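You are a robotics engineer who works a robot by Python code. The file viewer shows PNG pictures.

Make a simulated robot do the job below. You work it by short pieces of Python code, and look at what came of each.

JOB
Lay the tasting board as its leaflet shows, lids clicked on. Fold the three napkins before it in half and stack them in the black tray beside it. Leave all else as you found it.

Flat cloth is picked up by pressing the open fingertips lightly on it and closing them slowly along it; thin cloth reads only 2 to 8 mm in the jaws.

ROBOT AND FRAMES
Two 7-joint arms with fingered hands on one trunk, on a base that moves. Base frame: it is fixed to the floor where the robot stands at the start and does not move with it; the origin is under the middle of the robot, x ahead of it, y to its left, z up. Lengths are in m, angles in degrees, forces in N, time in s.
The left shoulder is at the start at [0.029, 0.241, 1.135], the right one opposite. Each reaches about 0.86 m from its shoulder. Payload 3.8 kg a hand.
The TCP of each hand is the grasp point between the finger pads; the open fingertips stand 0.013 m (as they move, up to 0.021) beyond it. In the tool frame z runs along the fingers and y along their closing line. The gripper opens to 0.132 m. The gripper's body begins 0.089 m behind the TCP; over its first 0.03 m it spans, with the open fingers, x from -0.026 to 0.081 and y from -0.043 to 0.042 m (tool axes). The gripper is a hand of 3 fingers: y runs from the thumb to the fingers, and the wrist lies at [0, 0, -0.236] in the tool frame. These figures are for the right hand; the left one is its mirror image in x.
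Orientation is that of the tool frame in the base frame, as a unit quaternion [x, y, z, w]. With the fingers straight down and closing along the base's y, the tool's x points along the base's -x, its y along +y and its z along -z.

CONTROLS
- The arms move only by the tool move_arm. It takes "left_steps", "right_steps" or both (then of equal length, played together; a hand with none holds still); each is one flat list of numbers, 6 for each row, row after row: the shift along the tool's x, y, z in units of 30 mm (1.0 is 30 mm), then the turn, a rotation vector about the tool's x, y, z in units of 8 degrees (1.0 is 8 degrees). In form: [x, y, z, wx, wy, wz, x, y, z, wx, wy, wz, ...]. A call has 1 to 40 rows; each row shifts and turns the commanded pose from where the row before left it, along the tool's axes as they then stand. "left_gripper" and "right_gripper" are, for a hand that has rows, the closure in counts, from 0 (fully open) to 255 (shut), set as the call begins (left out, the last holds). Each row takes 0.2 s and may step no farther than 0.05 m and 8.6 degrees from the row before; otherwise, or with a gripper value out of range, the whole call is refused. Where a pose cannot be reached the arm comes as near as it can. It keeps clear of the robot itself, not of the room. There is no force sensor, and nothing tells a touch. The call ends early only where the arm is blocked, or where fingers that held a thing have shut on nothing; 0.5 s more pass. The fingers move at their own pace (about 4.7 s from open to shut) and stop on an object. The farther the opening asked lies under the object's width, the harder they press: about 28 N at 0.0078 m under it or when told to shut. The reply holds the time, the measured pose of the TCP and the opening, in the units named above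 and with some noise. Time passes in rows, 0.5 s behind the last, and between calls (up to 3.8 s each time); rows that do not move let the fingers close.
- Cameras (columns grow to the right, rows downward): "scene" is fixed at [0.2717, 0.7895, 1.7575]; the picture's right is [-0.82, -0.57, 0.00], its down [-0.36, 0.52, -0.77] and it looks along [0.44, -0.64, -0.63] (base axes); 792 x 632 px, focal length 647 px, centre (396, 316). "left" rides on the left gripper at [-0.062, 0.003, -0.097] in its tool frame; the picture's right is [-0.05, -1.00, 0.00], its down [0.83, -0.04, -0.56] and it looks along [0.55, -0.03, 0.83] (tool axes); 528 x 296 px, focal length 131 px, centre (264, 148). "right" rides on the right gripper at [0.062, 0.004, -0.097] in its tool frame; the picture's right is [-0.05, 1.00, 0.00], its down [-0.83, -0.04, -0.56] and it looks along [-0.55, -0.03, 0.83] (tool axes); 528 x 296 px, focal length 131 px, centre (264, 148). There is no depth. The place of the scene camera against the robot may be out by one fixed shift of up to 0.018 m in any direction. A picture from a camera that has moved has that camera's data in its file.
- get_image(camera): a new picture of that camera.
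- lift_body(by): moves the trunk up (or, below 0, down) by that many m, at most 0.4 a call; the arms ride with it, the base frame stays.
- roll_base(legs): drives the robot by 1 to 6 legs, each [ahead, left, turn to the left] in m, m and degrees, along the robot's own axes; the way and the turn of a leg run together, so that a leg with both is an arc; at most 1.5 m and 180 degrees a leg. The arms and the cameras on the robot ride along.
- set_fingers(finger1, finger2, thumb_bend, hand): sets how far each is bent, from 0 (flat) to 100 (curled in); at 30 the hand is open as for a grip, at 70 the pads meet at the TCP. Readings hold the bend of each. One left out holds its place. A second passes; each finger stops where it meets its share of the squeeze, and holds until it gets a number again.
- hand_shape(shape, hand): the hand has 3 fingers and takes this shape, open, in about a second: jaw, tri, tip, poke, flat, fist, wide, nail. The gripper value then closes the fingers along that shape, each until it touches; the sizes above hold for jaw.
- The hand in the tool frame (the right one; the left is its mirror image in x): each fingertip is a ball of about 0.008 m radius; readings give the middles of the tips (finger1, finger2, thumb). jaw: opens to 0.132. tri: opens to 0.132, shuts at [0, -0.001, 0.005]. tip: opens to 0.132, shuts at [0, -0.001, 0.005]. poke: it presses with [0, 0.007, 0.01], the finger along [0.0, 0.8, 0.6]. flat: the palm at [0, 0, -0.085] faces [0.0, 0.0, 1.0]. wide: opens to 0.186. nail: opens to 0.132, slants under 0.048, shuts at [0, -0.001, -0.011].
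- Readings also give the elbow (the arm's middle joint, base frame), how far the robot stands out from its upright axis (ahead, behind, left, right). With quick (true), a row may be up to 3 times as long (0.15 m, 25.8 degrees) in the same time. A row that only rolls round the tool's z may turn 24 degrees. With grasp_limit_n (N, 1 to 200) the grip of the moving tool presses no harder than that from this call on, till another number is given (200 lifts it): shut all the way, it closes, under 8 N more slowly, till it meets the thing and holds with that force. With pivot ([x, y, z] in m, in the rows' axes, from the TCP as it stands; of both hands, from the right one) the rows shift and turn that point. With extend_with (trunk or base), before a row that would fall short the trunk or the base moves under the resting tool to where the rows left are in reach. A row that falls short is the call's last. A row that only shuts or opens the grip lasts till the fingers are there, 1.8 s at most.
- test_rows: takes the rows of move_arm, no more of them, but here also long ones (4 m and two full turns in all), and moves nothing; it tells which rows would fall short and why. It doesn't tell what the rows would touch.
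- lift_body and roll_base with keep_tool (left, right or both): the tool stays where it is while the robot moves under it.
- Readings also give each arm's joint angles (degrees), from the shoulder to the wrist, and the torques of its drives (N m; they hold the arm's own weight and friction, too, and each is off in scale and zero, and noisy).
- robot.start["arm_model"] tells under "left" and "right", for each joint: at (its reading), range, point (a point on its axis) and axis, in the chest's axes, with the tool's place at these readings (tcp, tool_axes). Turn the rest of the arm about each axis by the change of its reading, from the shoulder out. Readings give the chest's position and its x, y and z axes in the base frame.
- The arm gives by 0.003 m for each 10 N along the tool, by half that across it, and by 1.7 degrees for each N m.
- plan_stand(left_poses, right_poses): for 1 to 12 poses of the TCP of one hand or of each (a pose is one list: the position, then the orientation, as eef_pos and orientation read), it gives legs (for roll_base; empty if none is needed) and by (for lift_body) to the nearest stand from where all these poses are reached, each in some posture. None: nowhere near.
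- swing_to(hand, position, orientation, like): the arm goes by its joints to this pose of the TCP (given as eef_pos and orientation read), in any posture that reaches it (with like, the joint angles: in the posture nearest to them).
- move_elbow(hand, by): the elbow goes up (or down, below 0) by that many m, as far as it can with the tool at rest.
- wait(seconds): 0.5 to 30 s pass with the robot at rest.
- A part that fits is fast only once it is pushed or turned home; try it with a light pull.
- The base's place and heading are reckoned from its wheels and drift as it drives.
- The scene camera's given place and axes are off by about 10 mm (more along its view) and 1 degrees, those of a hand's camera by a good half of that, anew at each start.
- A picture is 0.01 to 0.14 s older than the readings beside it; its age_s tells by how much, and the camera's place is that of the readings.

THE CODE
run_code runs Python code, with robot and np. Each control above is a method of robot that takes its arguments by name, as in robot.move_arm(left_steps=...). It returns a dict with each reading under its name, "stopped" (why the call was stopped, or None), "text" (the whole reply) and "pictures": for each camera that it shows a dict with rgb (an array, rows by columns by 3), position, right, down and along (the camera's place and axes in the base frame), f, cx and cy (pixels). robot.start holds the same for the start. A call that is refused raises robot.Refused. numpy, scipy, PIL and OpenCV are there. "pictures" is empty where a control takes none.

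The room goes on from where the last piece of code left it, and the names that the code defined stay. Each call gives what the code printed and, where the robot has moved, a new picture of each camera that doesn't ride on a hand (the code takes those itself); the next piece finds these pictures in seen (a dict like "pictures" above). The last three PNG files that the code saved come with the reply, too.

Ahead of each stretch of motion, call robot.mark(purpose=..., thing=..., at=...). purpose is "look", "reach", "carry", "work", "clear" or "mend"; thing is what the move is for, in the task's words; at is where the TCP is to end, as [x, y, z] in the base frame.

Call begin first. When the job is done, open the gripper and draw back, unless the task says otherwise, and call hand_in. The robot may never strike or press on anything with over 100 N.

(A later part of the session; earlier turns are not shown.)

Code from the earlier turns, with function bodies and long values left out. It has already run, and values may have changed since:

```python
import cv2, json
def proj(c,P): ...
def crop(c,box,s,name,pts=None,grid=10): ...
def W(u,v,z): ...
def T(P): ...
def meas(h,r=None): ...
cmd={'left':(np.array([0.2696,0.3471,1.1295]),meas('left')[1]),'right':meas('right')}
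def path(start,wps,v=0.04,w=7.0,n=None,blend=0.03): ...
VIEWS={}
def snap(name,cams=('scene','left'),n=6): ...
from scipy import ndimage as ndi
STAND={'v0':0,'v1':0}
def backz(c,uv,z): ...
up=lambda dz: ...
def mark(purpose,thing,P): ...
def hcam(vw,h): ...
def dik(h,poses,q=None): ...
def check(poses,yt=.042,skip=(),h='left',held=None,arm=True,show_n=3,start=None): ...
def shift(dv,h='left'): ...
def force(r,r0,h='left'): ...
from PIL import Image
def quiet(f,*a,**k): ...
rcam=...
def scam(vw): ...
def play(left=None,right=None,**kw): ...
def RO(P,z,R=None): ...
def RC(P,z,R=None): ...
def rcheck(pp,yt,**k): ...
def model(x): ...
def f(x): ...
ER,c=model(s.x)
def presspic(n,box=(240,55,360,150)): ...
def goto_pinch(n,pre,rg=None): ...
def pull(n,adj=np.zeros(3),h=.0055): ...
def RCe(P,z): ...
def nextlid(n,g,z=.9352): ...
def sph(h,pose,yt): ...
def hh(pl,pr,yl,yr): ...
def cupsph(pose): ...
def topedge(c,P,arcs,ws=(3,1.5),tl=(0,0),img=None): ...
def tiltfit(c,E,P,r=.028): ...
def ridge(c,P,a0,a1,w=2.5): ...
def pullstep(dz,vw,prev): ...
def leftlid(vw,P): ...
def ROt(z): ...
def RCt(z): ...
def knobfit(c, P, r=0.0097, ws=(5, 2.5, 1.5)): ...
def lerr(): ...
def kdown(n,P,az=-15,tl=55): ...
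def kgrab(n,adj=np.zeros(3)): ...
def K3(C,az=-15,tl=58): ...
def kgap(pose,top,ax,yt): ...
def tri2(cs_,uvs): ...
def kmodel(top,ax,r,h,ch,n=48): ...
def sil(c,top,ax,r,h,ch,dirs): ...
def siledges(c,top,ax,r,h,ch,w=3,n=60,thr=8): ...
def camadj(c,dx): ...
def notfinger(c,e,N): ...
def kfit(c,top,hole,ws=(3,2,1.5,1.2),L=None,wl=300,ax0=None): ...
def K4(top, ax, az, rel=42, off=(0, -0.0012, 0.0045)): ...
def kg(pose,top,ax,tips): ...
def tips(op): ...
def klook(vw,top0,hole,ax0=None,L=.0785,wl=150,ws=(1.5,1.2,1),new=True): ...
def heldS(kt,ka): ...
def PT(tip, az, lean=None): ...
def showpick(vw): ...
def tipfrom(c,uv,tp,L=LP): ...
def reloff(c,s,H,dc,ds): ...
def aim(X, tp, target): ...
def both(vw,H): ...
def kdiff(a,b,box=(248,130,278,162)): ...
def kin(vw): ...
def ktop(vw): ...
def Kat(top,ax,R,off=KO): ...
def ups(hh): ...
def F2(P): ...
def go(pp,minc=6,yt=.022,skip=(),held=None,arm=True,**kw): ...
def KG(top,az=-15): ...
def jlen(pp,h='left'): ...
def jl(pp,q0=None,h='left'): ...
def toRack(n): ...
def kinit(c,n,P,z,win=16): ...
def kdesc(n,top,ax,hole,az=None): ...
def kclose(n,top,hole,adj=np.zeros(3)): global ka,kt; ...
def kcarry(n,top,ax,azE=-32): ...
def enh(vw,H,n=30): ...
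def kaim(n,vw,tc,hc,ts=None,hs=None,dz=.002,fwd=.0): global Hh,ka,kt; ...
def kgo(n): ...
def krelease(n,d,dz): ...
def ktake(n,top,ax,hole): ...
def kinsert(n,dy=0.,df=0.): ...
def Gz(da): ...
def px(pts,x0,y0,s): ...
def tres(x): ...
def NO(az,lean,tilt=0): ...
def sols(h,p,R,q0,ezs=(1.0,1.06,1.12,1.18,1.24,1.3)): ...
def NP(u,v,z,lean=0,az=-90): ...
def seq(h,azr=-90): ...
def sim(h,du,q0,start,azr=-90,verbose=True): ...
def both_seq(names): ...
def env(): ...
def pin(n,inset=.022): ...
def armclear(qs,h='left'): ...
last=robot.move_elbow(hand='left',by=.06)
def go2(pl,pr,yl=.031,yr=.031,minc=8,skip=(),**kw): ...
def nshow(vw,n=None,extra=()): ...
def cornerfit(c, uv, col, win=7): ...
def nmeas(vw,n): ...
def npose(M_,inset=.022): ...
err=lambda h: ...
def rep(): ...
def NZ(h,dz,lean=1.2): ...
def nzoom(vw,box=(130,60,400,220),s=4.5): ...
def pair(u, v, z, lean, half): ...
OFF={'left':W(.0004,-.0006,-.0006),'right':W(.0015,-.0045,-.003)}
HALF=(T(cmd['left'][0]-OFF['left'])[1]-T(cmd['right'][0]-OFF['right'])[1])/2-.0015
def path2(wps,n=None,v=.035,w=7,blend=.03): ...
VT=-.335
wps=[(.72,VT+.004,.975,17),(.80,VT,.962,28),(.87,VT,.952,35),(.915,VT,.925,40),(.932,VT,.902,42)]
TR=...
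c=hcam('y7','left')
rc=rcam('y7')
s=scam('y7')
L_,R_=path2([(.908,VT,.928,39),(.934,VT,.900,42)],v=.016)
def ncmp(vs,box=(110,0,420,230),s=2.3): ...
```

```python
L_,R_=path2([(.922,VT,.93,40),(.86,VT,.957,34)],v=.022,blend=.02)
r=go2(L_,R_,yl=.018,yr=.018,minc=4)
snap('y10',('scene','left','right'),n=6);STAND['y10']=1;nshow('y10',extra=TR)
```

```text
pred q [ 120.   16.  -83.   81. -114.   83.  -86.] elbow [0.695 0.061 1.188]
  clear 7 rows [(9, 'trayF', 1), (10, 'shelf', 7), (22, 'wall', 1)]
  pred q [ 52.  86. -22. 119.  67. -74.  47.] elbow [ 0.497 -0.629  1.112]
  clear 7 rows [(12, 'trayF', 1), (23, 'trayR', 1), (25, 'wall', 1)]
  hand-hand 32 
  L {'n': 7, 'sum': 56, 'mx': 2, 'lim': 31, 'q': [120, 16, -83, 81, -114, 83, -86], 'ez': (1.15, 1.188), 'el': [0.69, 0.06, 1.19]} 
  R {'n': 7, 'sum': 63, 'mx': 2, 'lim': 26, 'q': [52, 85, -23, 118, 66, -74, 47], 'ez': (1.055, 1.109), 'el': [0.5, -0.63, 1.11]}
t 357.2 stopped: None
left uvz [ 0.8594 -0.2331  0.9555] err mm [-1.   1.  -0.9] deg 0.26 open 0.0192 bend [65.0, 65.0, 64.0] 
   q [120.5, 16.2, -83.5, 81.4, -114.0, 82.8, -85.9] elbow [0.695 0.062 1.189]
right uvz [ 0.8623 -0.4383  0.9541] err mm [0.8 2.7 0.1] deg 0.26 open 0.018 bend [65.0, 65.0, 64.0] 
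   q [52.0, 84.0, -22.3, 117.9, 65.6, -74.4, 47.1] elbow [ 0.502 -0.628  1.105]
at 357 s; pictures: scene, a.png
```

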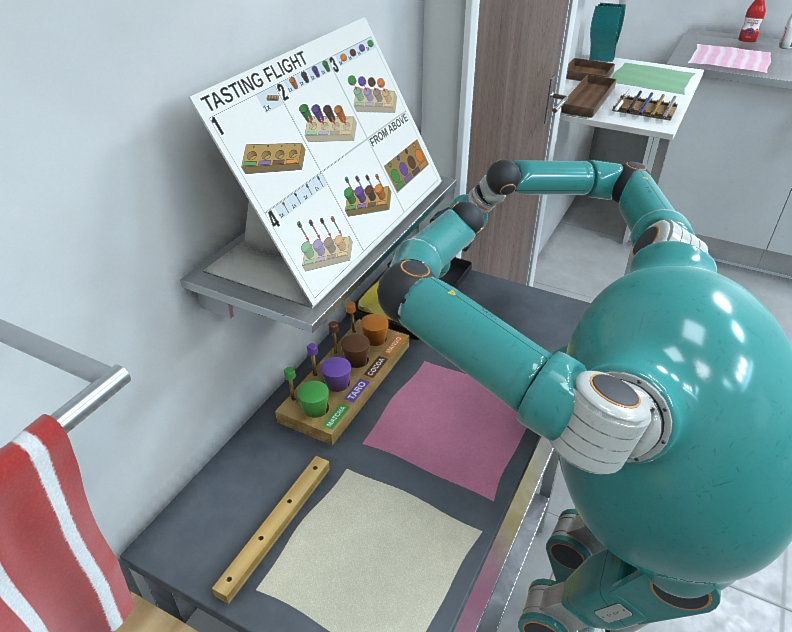

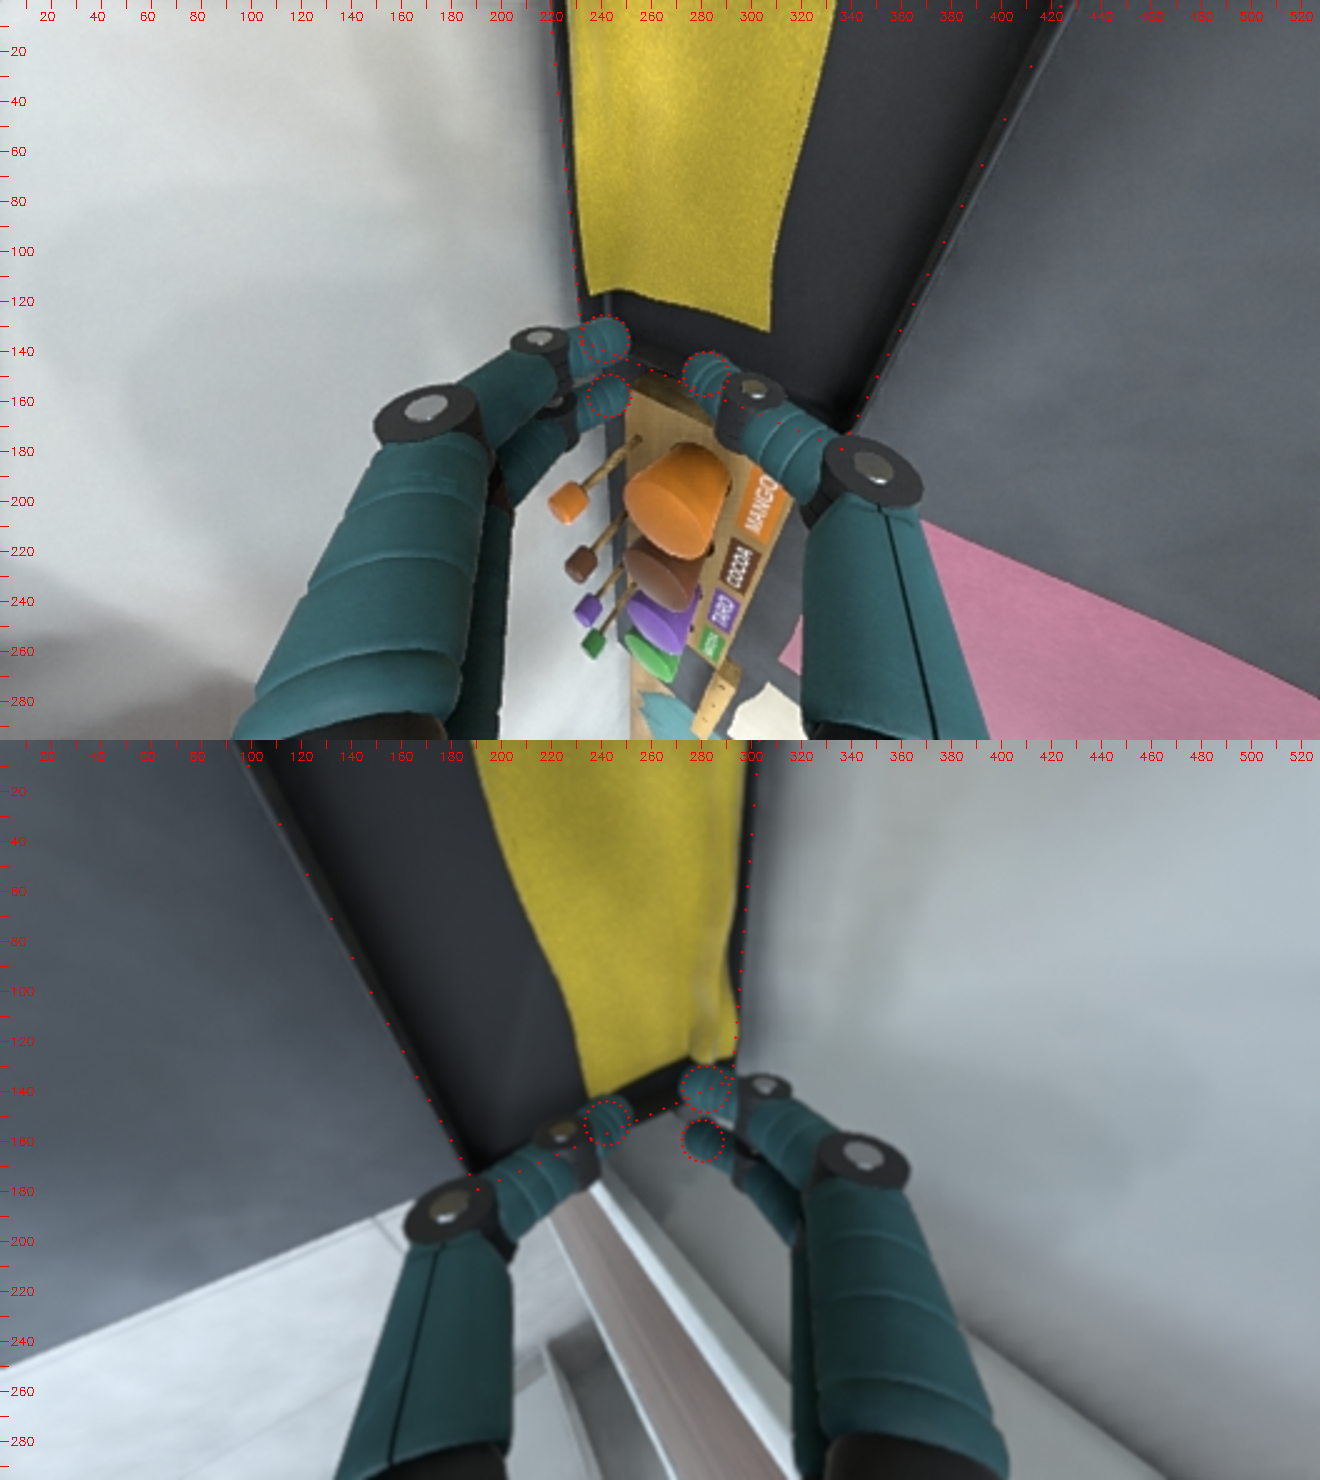

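```python
for vw,h,uvs in(('y8','left',[(381.7,198.5),(403,150)]),('y9','left',[(384,198.5)]),('y10','left',[(307,131.5),(309,98),(335,0)]),('y10','right',[(235,142),(224,95),(189,0)])):
    cc=hcam(vw,h) if h=='left' else rcam(vw)
    print(vw,h,[T(backz(cc,np.array([uv],float),.872)[0]).round(3).tolist() for uv in uvs])
X,e=tri2([hcam('y9','left'),hcam('y10','left')],[np.array([253.5,147.5]),np.array([235.7,117.3])]);print('fold left end',T(X).round(4),e)
X,e=tri2([hcam('y9','left'),hcam('y10','left')],[np.array([384,198.5]),np.array([307,131.5])]);print('free corner left',T(X).round(4),e)
Image.fromarray(np.hstack([crop(VIEWS['y10']['left'],(215,0,345,150),5.5,'a.png',grid=20),crop(VIEWS['y10']['right'],(180,0,310,150),5.5,'a.png',grid=20)])).save('a.png')
crop(scam('y10'),(345,265,400,325),14,'b.png');
```

```text
y8 left [[0.846, -0.225, 0.872], [0.853, -0.262, 0.872]]
y9 left [[0.846, -0.225, 0.872]]
y10 left [[0.845, -0.224, 0.872], [0.852, -0.265, 0.872], [0.849, -0.343, 0.872]]
y10 right [[0.864, -0.469, 0.872], [0.863, -0.402, 0.872], [0.851, -0.325, 0.872]]
fold left end [ 0.9575 -0.2202  0.8872] [array([0., 0.]), array([-0.,  0.])]
free corner left [ 0.8454 -0.2228  0.869 ] [array([ 0.3, -0.1]), array([-0.1,  0.1])]
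at 357 s; pictures: a.png, b.png
```

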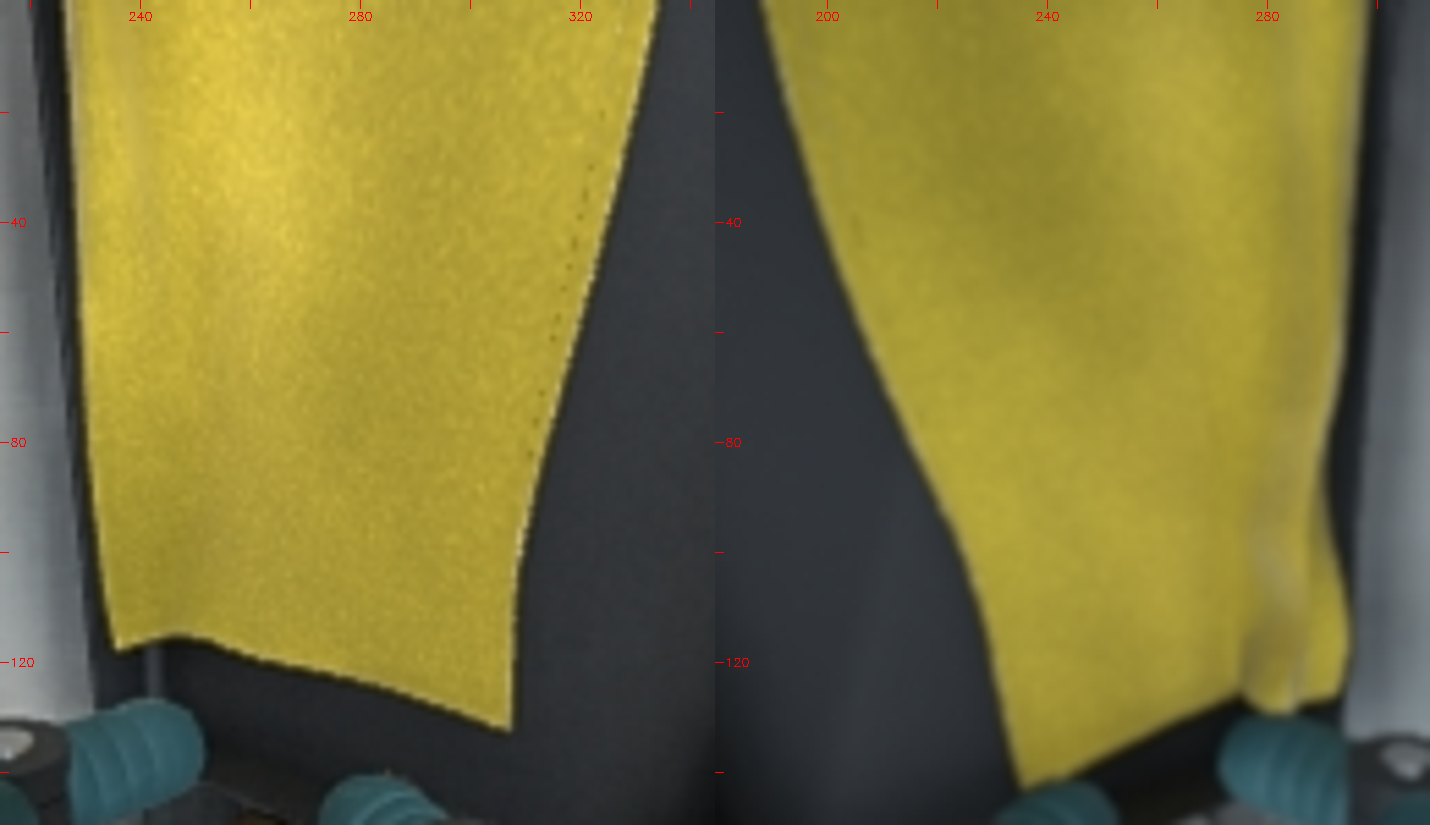

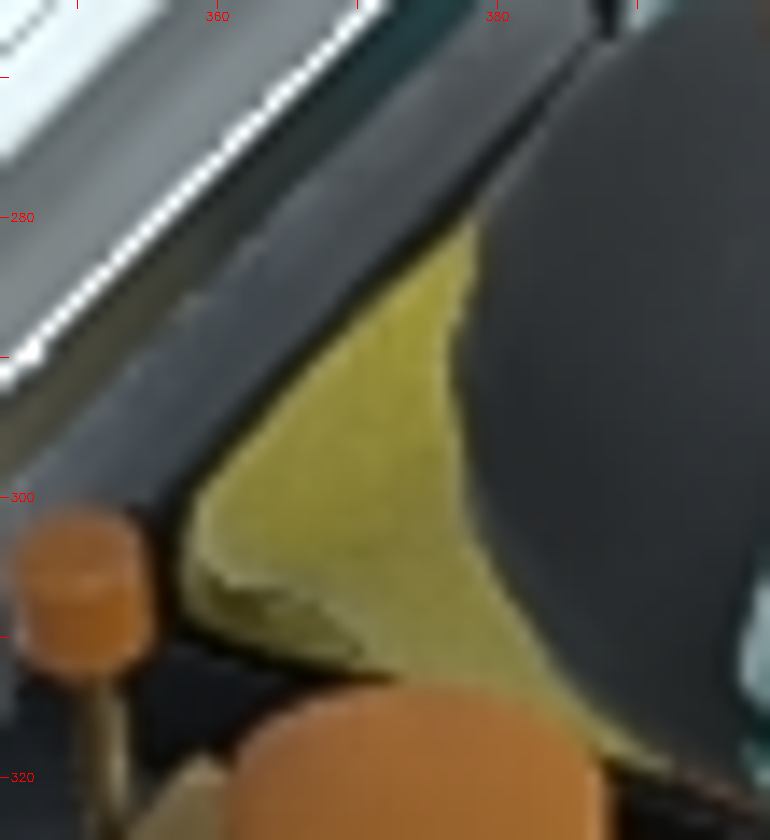

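```python
def NQ(h,u,v,z,lean): return (W(u,v,z)+OFF[h],NO(-90,lean))
zc=.8705+.012
L_=path(cmd['left'],[NQ('left',.875,-.248,.912,17),NQ('left',.88,-.25,zc+.007,2)],v=.025,w=7.5,blend=.02);R_=path(cmd['right'],[NQ('right',.885,-.44,.912,17),NQ('right',.893,-.44,zc+.007,2)],n=len(L_),blend=.02)
go2(L_,R_,yl=.018,yr=.018,dry=True);print([armclear([x]) for x in dik('left',L_)])
a=NQ('left',.856,-.25,zc,2);b=NQ('right',.853,-.44,zc,2)
check([a],yt=(.018,)*3,start=a,arm=False);check([(b[0]+ER,b[1])],yt=(.018,)*3,h='right',start=(b[0]+ER,b[1]),arm=False)
```

```text
pred q [ 119.  -14.  -73.    1.  -90.   87. -140.] elbow [ 0.619 -0.078  1.133]
  clear 6 rows [(7, 'brR', 6), (8, 'shelf', 2), (37, 'trayF', 6)]
  pred q [ 75.  64. -39.  80.  76. -99.  27.] elbow [ 0.608 -0.553  1.076]
  clear 6 rows [(15, 'trayR', 6), (29, 'trayF', 6), (33, 'wall', 6)]
  hand-hand 19 
  L {'n': 6, 'sum': 213, 'mx': 25, 'lim': 0, 'q': [119, -14, -73, 1, -90, 87, -140], 'ez': (1.133, 1.183), 'el': [0.62, -0.08, 1.13]} 
  R {'n': 6, 'sum': 154, 'mx': 8, 'lim': 16, 'q': [75, 63, -39, 78, 76, -99, 26], 'ez': (1.074, 1.1), 'el': [0.61, -0.55, 1.07]}
[7, 7, 13, 20, 27, 33]
  clear 1 rows [(16, 'trayN', 1), (30, 'brR', 1), (38, 'trayL', 1)]
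  clear 1 rows [(11, 'trayN', 1), (14, 'trayR', 1), (62, 'trayF', 1)]
at 357 s; pictures: none, as the robot has not moved
```

```python
zc=.8705+.015
PL=(.881,-.246);PR=(.893,-.442)
L_=path(cmd['left'],[NQ('left',.872,-.243,.915,24),NQ('left',*PL,zc+.005,16)],v=.025,w=7.5,blend=.02);R_=path(cmd['right'],[NQ('right',.882,-.44,.915,24),NQ('right',*PR,zc+.005,16)],n=len(L_),blend=.02)
a=NQ('left',PL[0]-.024,PL[1],zc,16);b=NQ('right',PR[0]-.04,PR[1],zc,16)
check([a],yt=(.018,)*3,start=a,arm=False);check([(b[0]+ER,b[1])],yt=(.018,)*3,h='right',start=(b[0]+ER,b[1]),arm=False)
mark('mend','yellow napkin',a[0])
r=go2(L_,R_,yl=.018,yr=.018,minc=6);r0=last
def touch(step=.0017,thr=.001,nmax=6,hs=('left','right')):
    e0={h:err(h)[2] for h in hs}
    for i in range(nmax):
        todo=[h for h in hs if err(h)[2]-e0[h]<thr]
        if not todo:break
        quiet(play,*[[shift(-up(step*(h in todo)),h)] for h in('left','right')])
        print([(h,round(T(meas(h)[0])[2],4),round((err(h)[2]-e0[h])*1000,1),force(last,r0,h)[2]) for h in hs])
touch(step=.002)
snap('y11',('left','right'),n=8);STAND['y11']=1;nshow('y11',extra=TR)
```

```text
clear 1 rows [(7, 'trayN', 1), (35, 'trayL', 1), (54, 'shelf', 1)]
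  clear 1 rows [(3, 'trayN', 1), (13, 'trayR', 1), (74, 'trayF', 1)]
  pred q [ 114.    6.  -80.   52. -101.   80. -109.] elbow [0.684 0.021 1.14 ]
  clear 5 rows [(10, 'shelf', 1), (28, 'trayN', 5), (34, 'trayL', 4)]
  pred q [ 65.  71. -33.  96.  71. -87.  34.] elbow [ 0.566 -0.587  1.071]
  clear 5 rows [(13, 'trayR', 5), (35, 'trayN', 5), (37, 'trayF', 5)]
  hand-hand 25 
  L {'n': 5, 'sum': 87, 'mx': 8, 'lim': 29, 'q': [114, 6, -80, 52, -101, 80, -109], 'ez': (1.14, 1.183), 'el': [0.68, 0.02, 1.14]} 
  R {'n': 5, 'sum': 92, 'mx': 6, 'lim': 26, 'q': [65, 70, -34, 94, 71, -86, 33], 'ez': (1.069, 1.1), 'el': [0.57, -0.58, 1.07]}
t 358.8 stopped: None
left uvz [ 0.8815 -0.2457  0.8904] err mm [0.1 0.9 0.5] deg 0.27 open 0.0192 bend [65.0, 65.0, 64.0] 
   q [114.2, 7.0, -80.0, 53.2, -101.1, 79.5, -108.2] elbow [0.686 0.024 1.141]
right uvz [ 0.8957 -0.444   0.8874] err mm [ 1.2  2.5 -0.1] deg 0.18 open 0.018 bend [65.0, 65.0, 64.0] 
   q [64.9, 69.9, -33.5, 94.3, 70.4, -86.7, 33.2] elbow [ 0.569 -0.584  1.067]
[('left', np.float64(0.8882), np.float64(-0.2), np.float64(0.1)), ('right', np.float64(0.8853), np.float64(-0.1), np.float64(0.6))]
[('left', np.float64(0.8868), np.float64(0.4), np.float64(1.0)), ('right', np.float64(0.8842), np.float64(0.8), np.float64(1.8))]
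[('left', np.float64(0.8845), np.float64(0.1), np.float64(-0.4)), ('right', np.float64(0.8833), np.float64(1.9), np.float64(6.4))]
[('left', np.float64(0.8845), np.float64(2.1), np.float64(4.2)), ('right', np.float64(0.8837), np.float64(2.3), np.float64(4.1))]
at 361 s; pictures: scene, a.png
```

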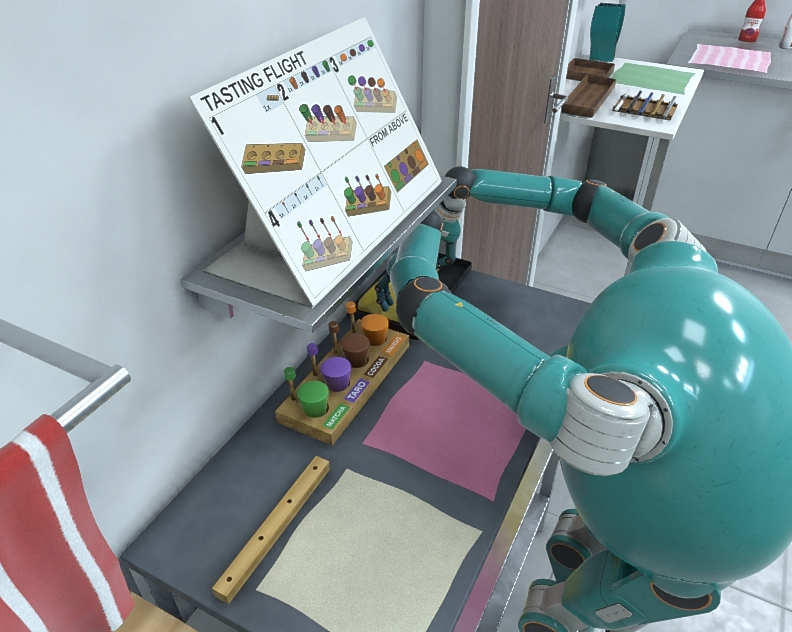

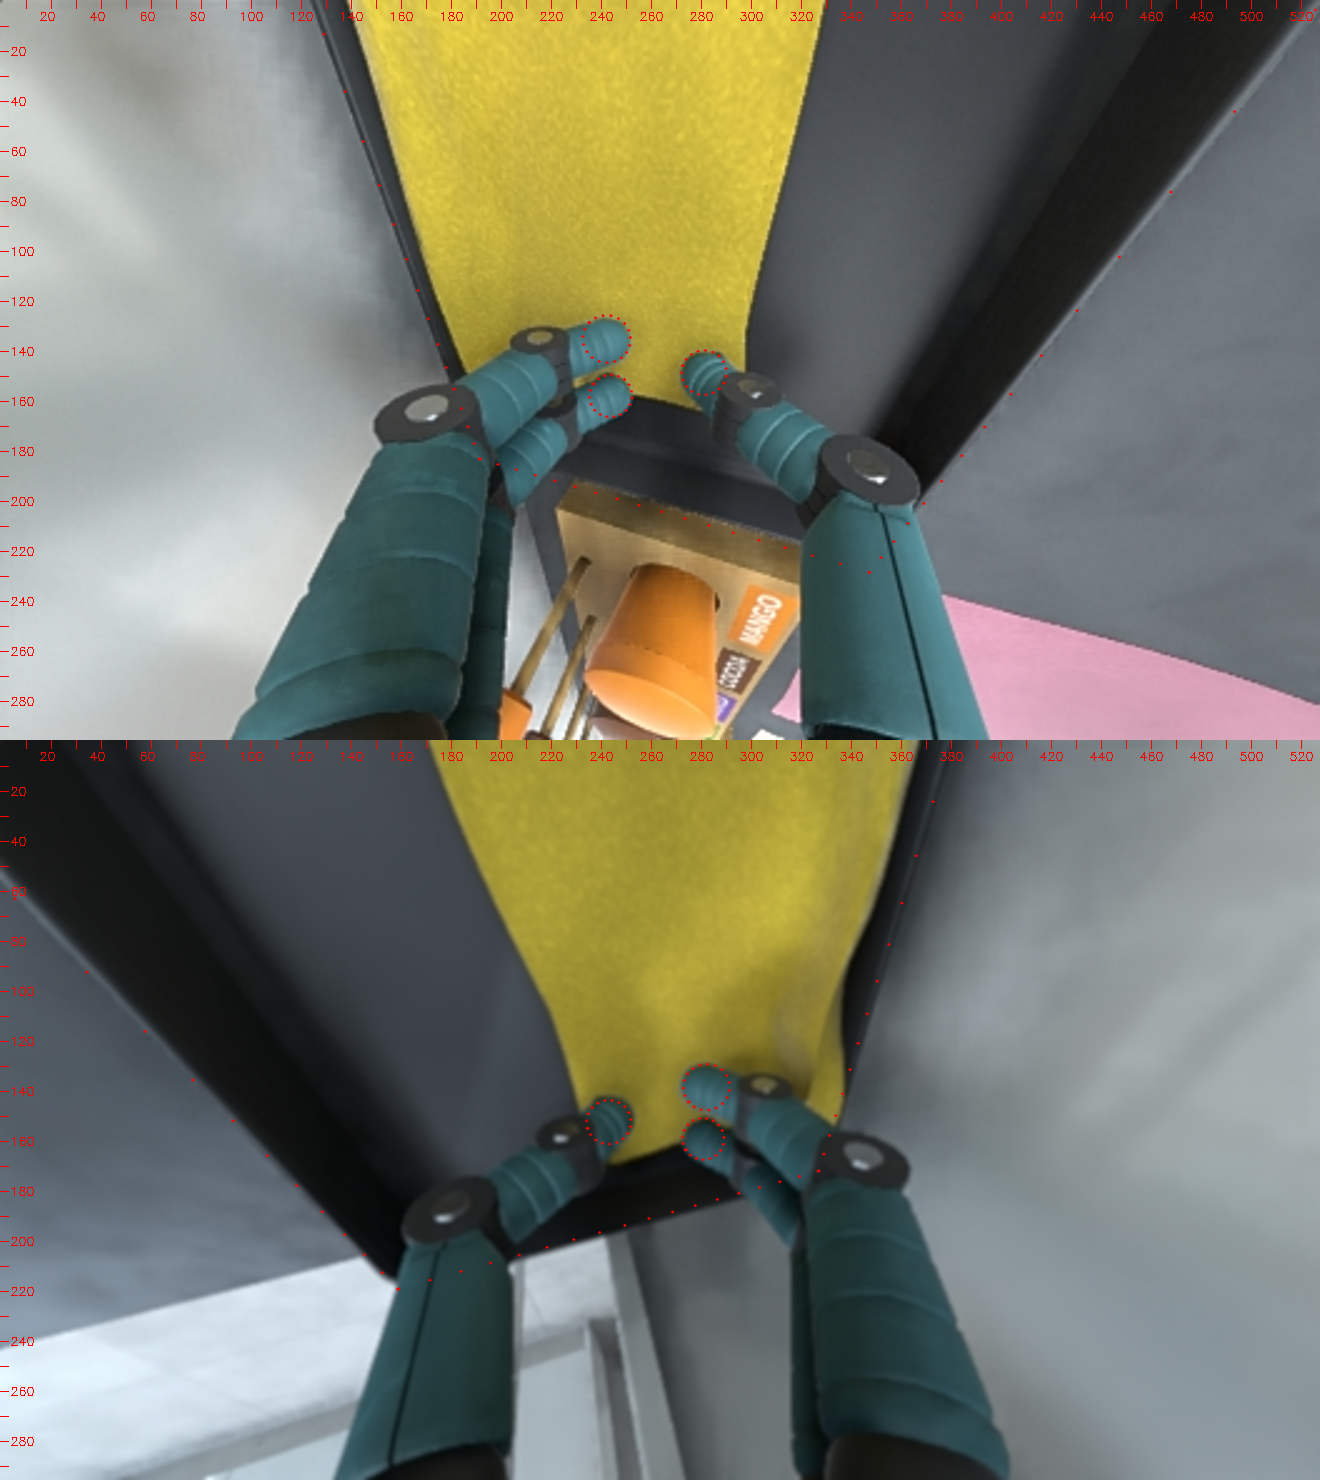

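```python
bl=shift(up(.0008));br=shift(up(.001),'right')
r=go2([(bl[0]+W(-.010,.003,0)*f,bl[1]) for f in(.05,.35,.7,1)],[(br[0]+W(-.016,.003,0)*f,br[1]) for f in(.05,.35,.7,1)],yl=.018,yr=.018,minc=4)
print([(h,force(last,r0,h)) for h in('left','right')])
snap('y12',('scene','left','right'),n=10);STAND['y12']=1;nshow('y12',extra=TR)
def nedge(vw,n):
    # outline of the napkin in the two hand cameras, laid on the tray's floor
    out={}
    for h in('left','right'):
        c=hcam(vw,h) if h=='left' else rcam(vw);im=c['rgb'].astype(float);r_,g_,b_=im[...,0],im[...,1],im[...,2]
        out[h]=(c,{'yellow':(r_+g_>3*b_)&(r_>80)&(g_>.75*r_),'pink':(r_>g_*1.25)&(b_>g_),'cream':(r_>b_*1.08)&(g_>b_*1.06)&(r_<b_*1.45)&(r_>100)}[n])
    return out
def ortho(vw,z=.871,name='b.png',k=3000):
    U,V=np.meshgrid(np.arange(.985,.775,-1/k),np.arange(-.17,-.50,-1/k),indexing='ij');P=U[...,None]*W(1,0,0)+V[...,None]*W(0,1,0)+up(z);o=[]
    for h in('left','right'):
        c=hcam(vw,h) if h=='left' else rcam(vw);uv=proj(c,P.reshape(-1,3)).reshape(P.shape[:2]+(2,)).astype(np.float32);o.append(cv2.remap(c['rgb'],uv[...,0],uv[...,1],cv2.INTER_CUBIC))
    im=np.where((V>-.335)[...,None],o[0],o[1]).copy()
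    for u in np.arange(.78,.985,.02):y=int((.985-u)*k);cv2.line(im,(0,y),(12,y),(255,0,0),1);cv2.putText(im,'%.2f'%u,(14,y+4),0,.45,(255,0,0),1)
    for v in np.arange(-.18,-.5,-.02):x=int((-.17-v)*k);cv2.line(im,(x,0),(x,12),(255,0,0),1);cv2.putText(im,'%.2f'%v,(x-22,26),0,.4,(255,0,0),1)
    Image.fromarray(im).save(name);return im
Image.fromarray(np.vstack([ortho('y11'),ortho('y12')])).save('b.png')
```

```text
pred q [ 113.    8.  -81.   56. -102.   80. -106.] elbow [0.687 0.029 1.138]
  clear 4 rows [(16, 'trayN', 4), (32, 'trayL', 4), (36, 'shelf', 4)]
  pred q [ 62.  72. -32. 100.  71. -86.  36.] elbow [ 0.555 -0.594  1.07 ]
  clear 4 rows [(13, 'trayR', 1), (20, 'trayN', 4), (35, 'trayF', 1)]
  hand-hand 25 
  L {'n': 4, 'sum': 12, 'mx': 1, 'lim': 29, 'q': [113, 8, -81, 56, -102, 80, -106], 'ez': (1.136, 1.138), 'el': [0.69, 0.03, 1.14]} 
  R {'n': 4, 'sum': 12, 'mx': 1, 'lim': 28, 'q': [62, 72, -33, 98, 71, -86, 35], 'ez': (1.066, 1.068), 'el': [0.56, -0.59, 1.07]}
t 362.7 stopped: None
left uvz [ 0.8715 -0.2433  0.8841] err mm [0.1 0.3 1.4] deg 0.48 open 0.018 bend [65.0, 65.0, 65.0] 
   q [113.5, 8.4, -80.6, 57.5, -101.8, 79.4, -105.1] elbow [0.689 0.032 1.139]
right uvz [ 0.8806 -0.4408  0.8846] err mm [2.1 2.7 2.1] deg 0.45 open 0.017 bend [65.0, 65.0, 65.0] 
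   q [62.4, 71.5, -32.5, 98.5, 70.5, -86.1, 35.5] elbow [ 0.56  -0.591  1.067]
[('left', array([ 1.6, -0.3,  2.8])), ('right', array([ 1.6, -0.9,  4.3]))]
at 363 s; pictures: scene, a.png, b.png
```

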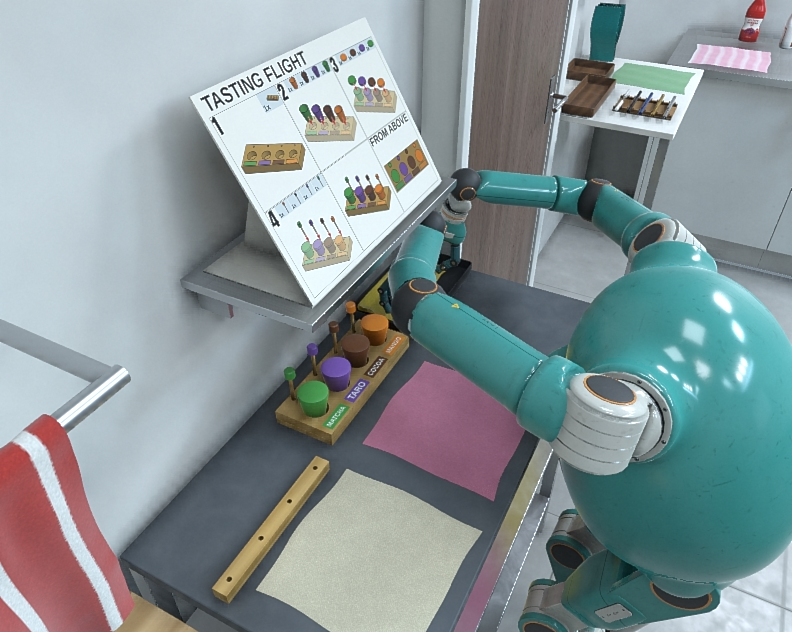

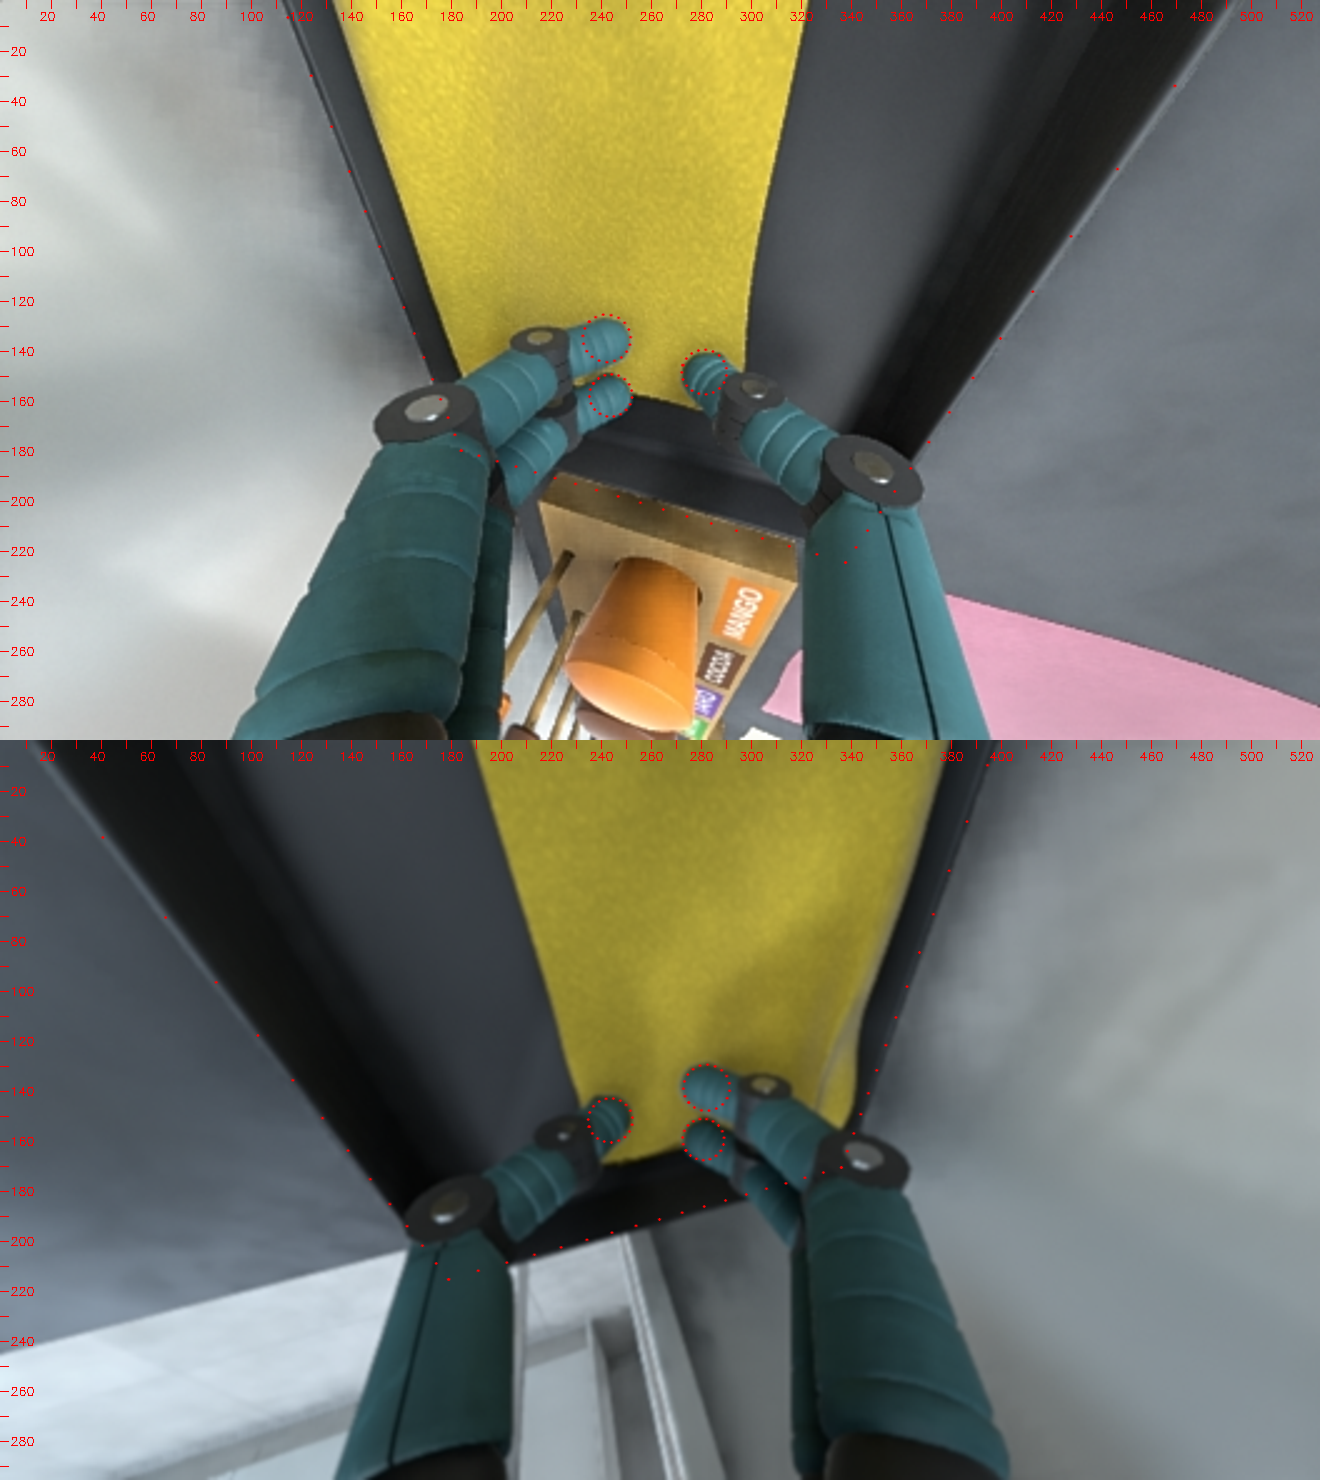

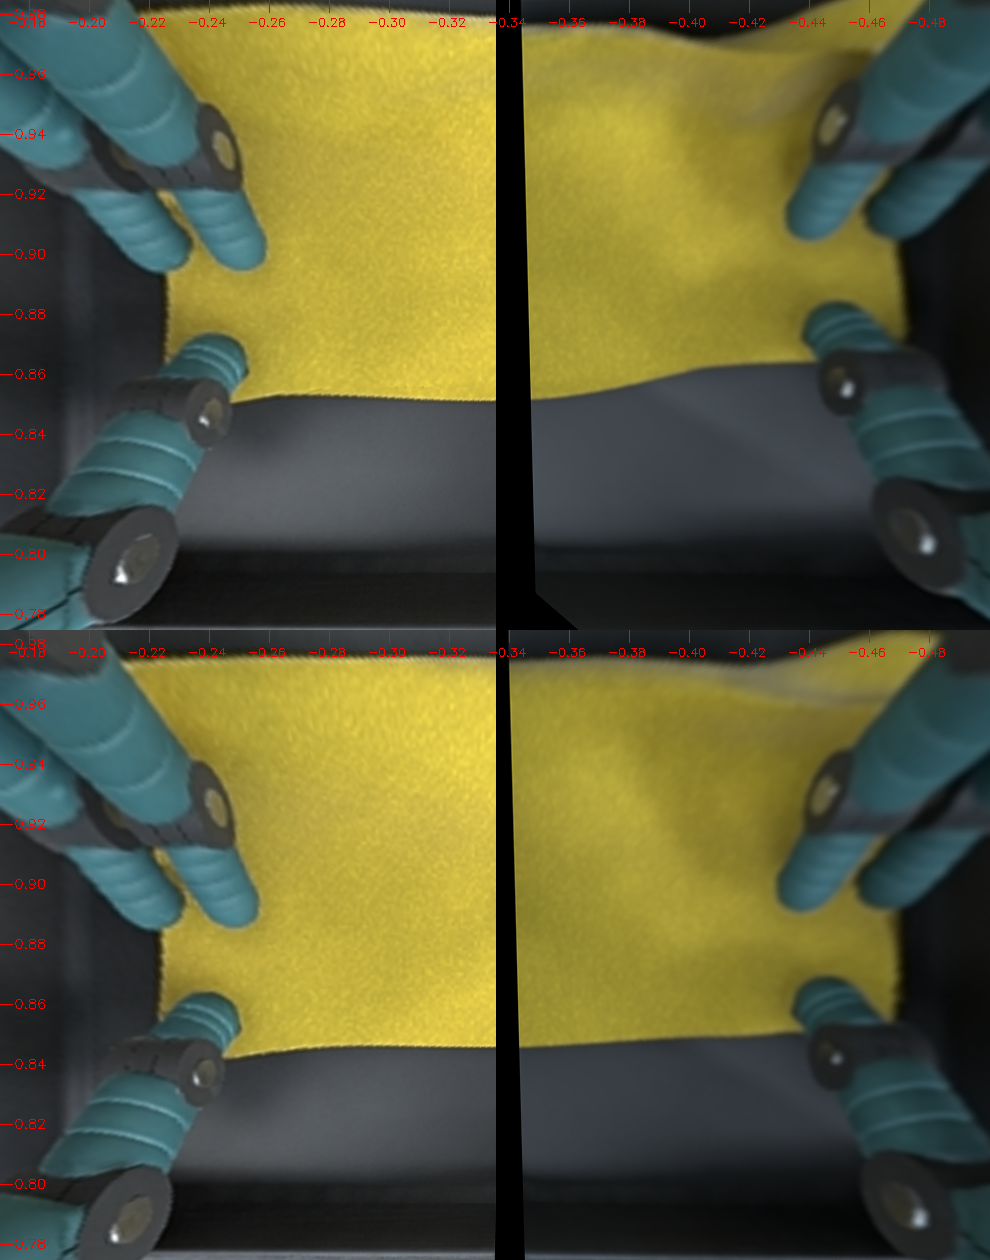

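```python
snap('y12b',('left','right'),n=40);STAND['y12b']=1
def hp(vw):
    im=ortho(vw).astype(np.float32).sum(2);d=cv2.GaussianBlur(im,(0,0),2)-cv2.GaussianBlur(im,(0,0),25);return np.clip(128+d*4,0,255).astype(np.uint8)
Image.fromarray(np.vstack([hp('y10')[150:560],hp('y11')[150:560],hp('y12b')[150:560]])).save('a.png')
Image.fromarray(np.hstack([crop(scam(v),(345,275,400,325),12,'b.png') for v in('y10','y12')])).save('b.png')
```

```text
at 363 s; pictures: a.png, b.png
```

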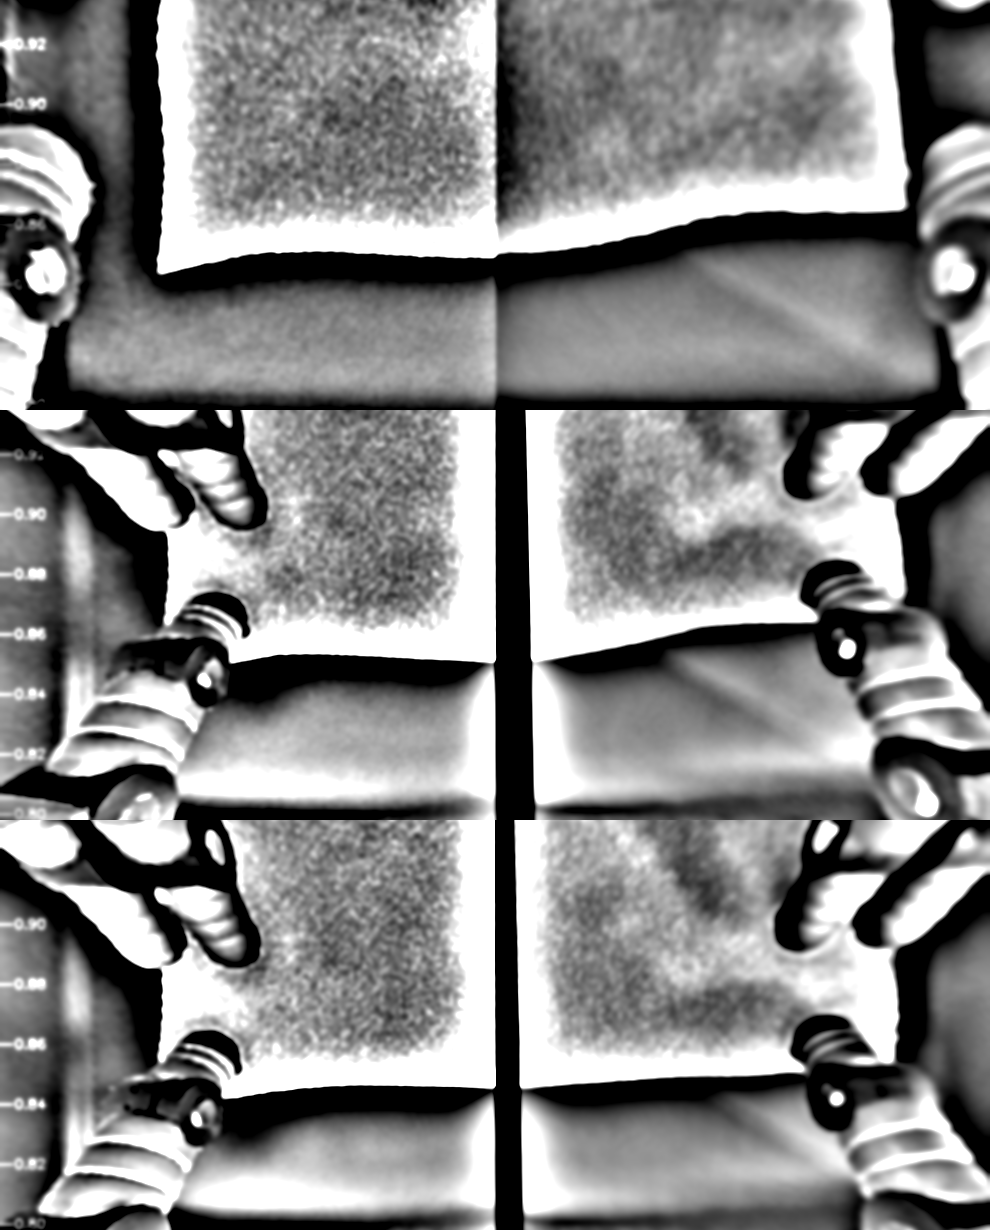

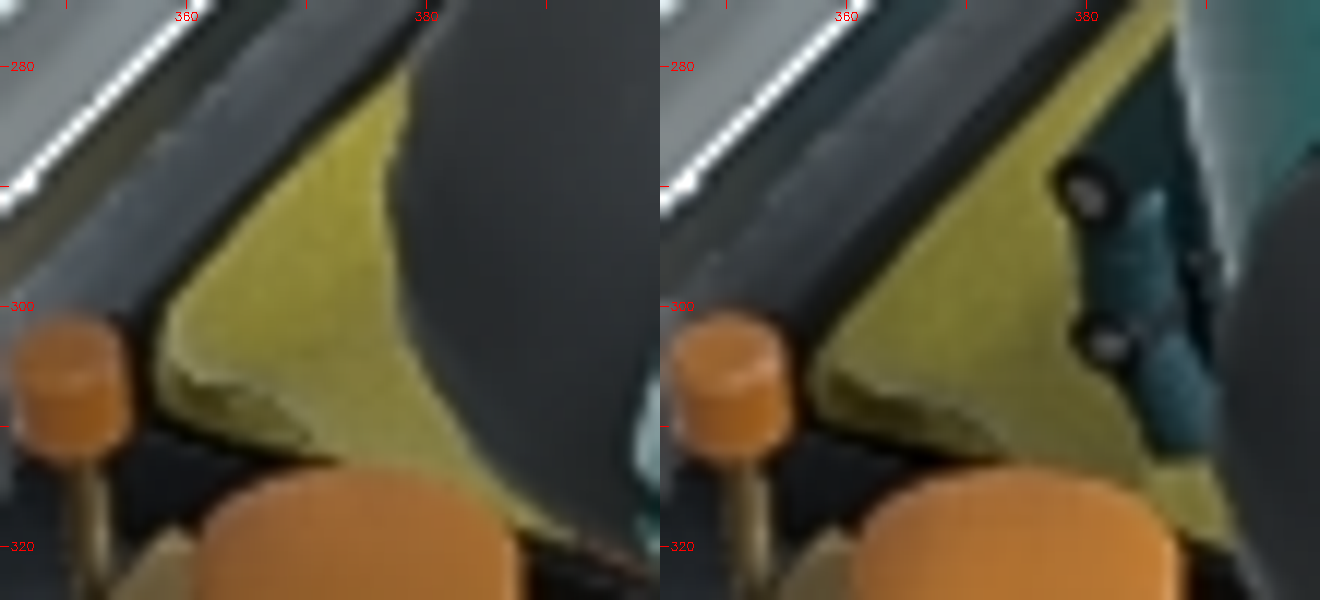

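```python
def outline(c,n,z):
    im=c['rgb'].astype(np.float32);k=4;im=cv2.resize(im,None,fx=k,fy=k,interpolation=cv2.INTER_CUBIC);r_,g_,b_=im[...,0],im[...,1],im[...,2]
    f={'yellow':(r_+g_)/2-b_,'pink':r_-g_,'cream':(r_+g_)/2-b_}[n];thr={'yellow':55,'pink':25,'cream':8}[n]
    m=(f>thr)&((g_>.72*r_) if n=='yellow' else (b_>g_) if n=='pink' else (r_>110)&(r_<1.4*b_));lab,nn=ndi.label(m);m=lab==1+np.argmax(ndi.sum(m,lab,range(1,nn+1)))
    cs_,_=cv2.findContours(m.astype(np.uint8),cv2.RETR_EXTERNAL,cv2.CHAIN_APPROX_NONE);P=(max(cs_,key=len)[:,0]+.5)/k-.5;P=P[(P[:,1]>1)&(P[:,1]<294)&(P[:,0]>1)&(P[:,0]<526)];return T(backz(c,P,z))[:,:2]
def prof(P,vs,f): return np.array([f(P[abs(P[:,1]-v)<.002,0]) if (abs(P[:,1]-v)<.002).any() else np.nan for v in vs])
P0=np.vstack([outline(hcam('y0','left'),'yellow',.864),outline(hcam('y0','right'),'yellow',.8616)+[-.002,.003]])
vs=np.linspace(-.205,-.44,13);np.set_printoptions(linewidth=200)
print('v    ',vs.round(3));far=prof(P0,vs,np.max);near=prof(P0,vs,np.min);mid=np.interp(-vs,[.197,.447],[.6345,.6303])
print('far  half',((far-mid)*1000).round(1));print('near half',((mid-near)*1000).round(1))
for vw in('y7','y10','y11','y12b'):
    P=np.vstack([outline(hcam(vw,'left'),'yellow',.87),outline(rcam(vw),'yellow',.87)]);print(vw,(prof(P,vs-.024,np.min)*1000).round(1))
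```

```text
v     [-0.205 -0.225 -0.244 -0.264 -0.283 -0.303 -0.322 -0.342 -0.362 -0.381 -0.401 -0.42  -0.44 ]
far  half [126.  126.4 126.6 127.9 130.1 132.  129.3 129.2 127.7 125.4 123.9 124.  125.2]
near half [124.4 121.1 118.9 118.8 119.5 120.3 120.7 118.1 118.1 118.5 120.4 122.9 125.8]
y7 [816.1 820.4 823.2 823.3 822.5 822.2 824.1 826.2 830.  832.8 833.2 833.1 832.7]
y10 [845.8 849.5 851.6 851.1 850.  849.5 851.4 853.5 857.6 862.7 864.8 865.2 865.6]
y11 [868.6 851.2 853.4 852.9 851.9 851.4 852.  853.9 857.8 862.8 864.5 884.  878.5]
y12b [861.7 842.8 845.2 846.4 846.2 846.  846.2 847.4 848.8 850.  850.6 870.4 858. ]
at 363 s; pictures: none, as the robot has not moved
```

```python
bl=shift(up(.0003));br=shift(up(.0007),'right')
r=go2([(bl[0]+W(.018,-.002,0)*f,bl[1]) for f in(.12,.35,.62,.87,1)],[(br[0]+W(.028,-.002,0)*f,br[1]) for f in(.12,.35,.62,.87,1)],yl=.018,yr=.018,minc=4)
print([(h,force(last,r0,h)) for h in('left','right')])
snap('y13',('left','right'),n=10);STAND['y13']=1;ortho('y13')
for vw in('y13',):
    P=np.vstack([outline(hcam(vw,'left'),'yellow',.87),outline(rcam(vw),'yellow',.87)]);print(vw,(prof(P,vs-.024,np.min)*1000).round(1))
ncmp(['y13'],box=(130,0,400,200),s=2.7)
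```

```text
pred q [ 114.    5.  -80.   49. -101.   79. -111.] elbow [0.682 0.016 1.136]
  clear 5 rows [(17, 'trayN', 1), (32, 'trayL', 1), (35, 'trayF', 5)]
  pred q [ 66.  69. -34.  92.  70. -87.  32.] elbow [ 0.575 -0.58   1.066]
  clear 5 rows [(14, 'trayR', 5), (22, 'trayN', 1), (25, 'trayF', 5)]
  hand-hand 25 
  L {'n': 5, 'sum': 19, 'mx': 2, 'lim': 28, 'q': [114, 5, -80, 49, -101, 79, -111], 'ez': (1.136, 1.138), 'el': [0.68, 0.02, 1.14]} 
  R {'n': 5, 'sum': 21, 'mx': 1, 'lim': 28, 'q': [66, 68, -34, 91, 69, -87, 32], 'ez': (1.064, 1.067), 'el': [0.58, -0.58, 1.06]}
t 364.6 stopped: None
left uvz [ 0.8874 -0.2455  0.8857] err mm [-2.   0.1  2.7] deg 0.21 open 0.018 bend [65.0, 65.0, 65.0] 
   q [114.0, 5.9, -80.2, 50.3, -100.9, 78.9, -110.2] elbow [0.683 0.018 1.137]
right uvz [ 0.9057 -0.4429  0.8848] err mm [-0.8  2.6  1.6] deg 0.34 open 0.0165 bend [65.0, 65.0, 65.0] 
   q [66.3, 68.0, -34.0, 91.2, 69.7, -87.0, 31.7] elbow [ 0.578 -0.577  1.064]
[('left', array([-2.6,  1.2,  4. ])), ('right', array([-2.5, -0.5,  2.5]))]
y13 [876.8 858.6 860.7 858.9 857.6 856.8 857.8 859.5 863.4 868.3 872.9 897.8 889.2]
at 365 s; pictures: scene, b.png, a.png
```

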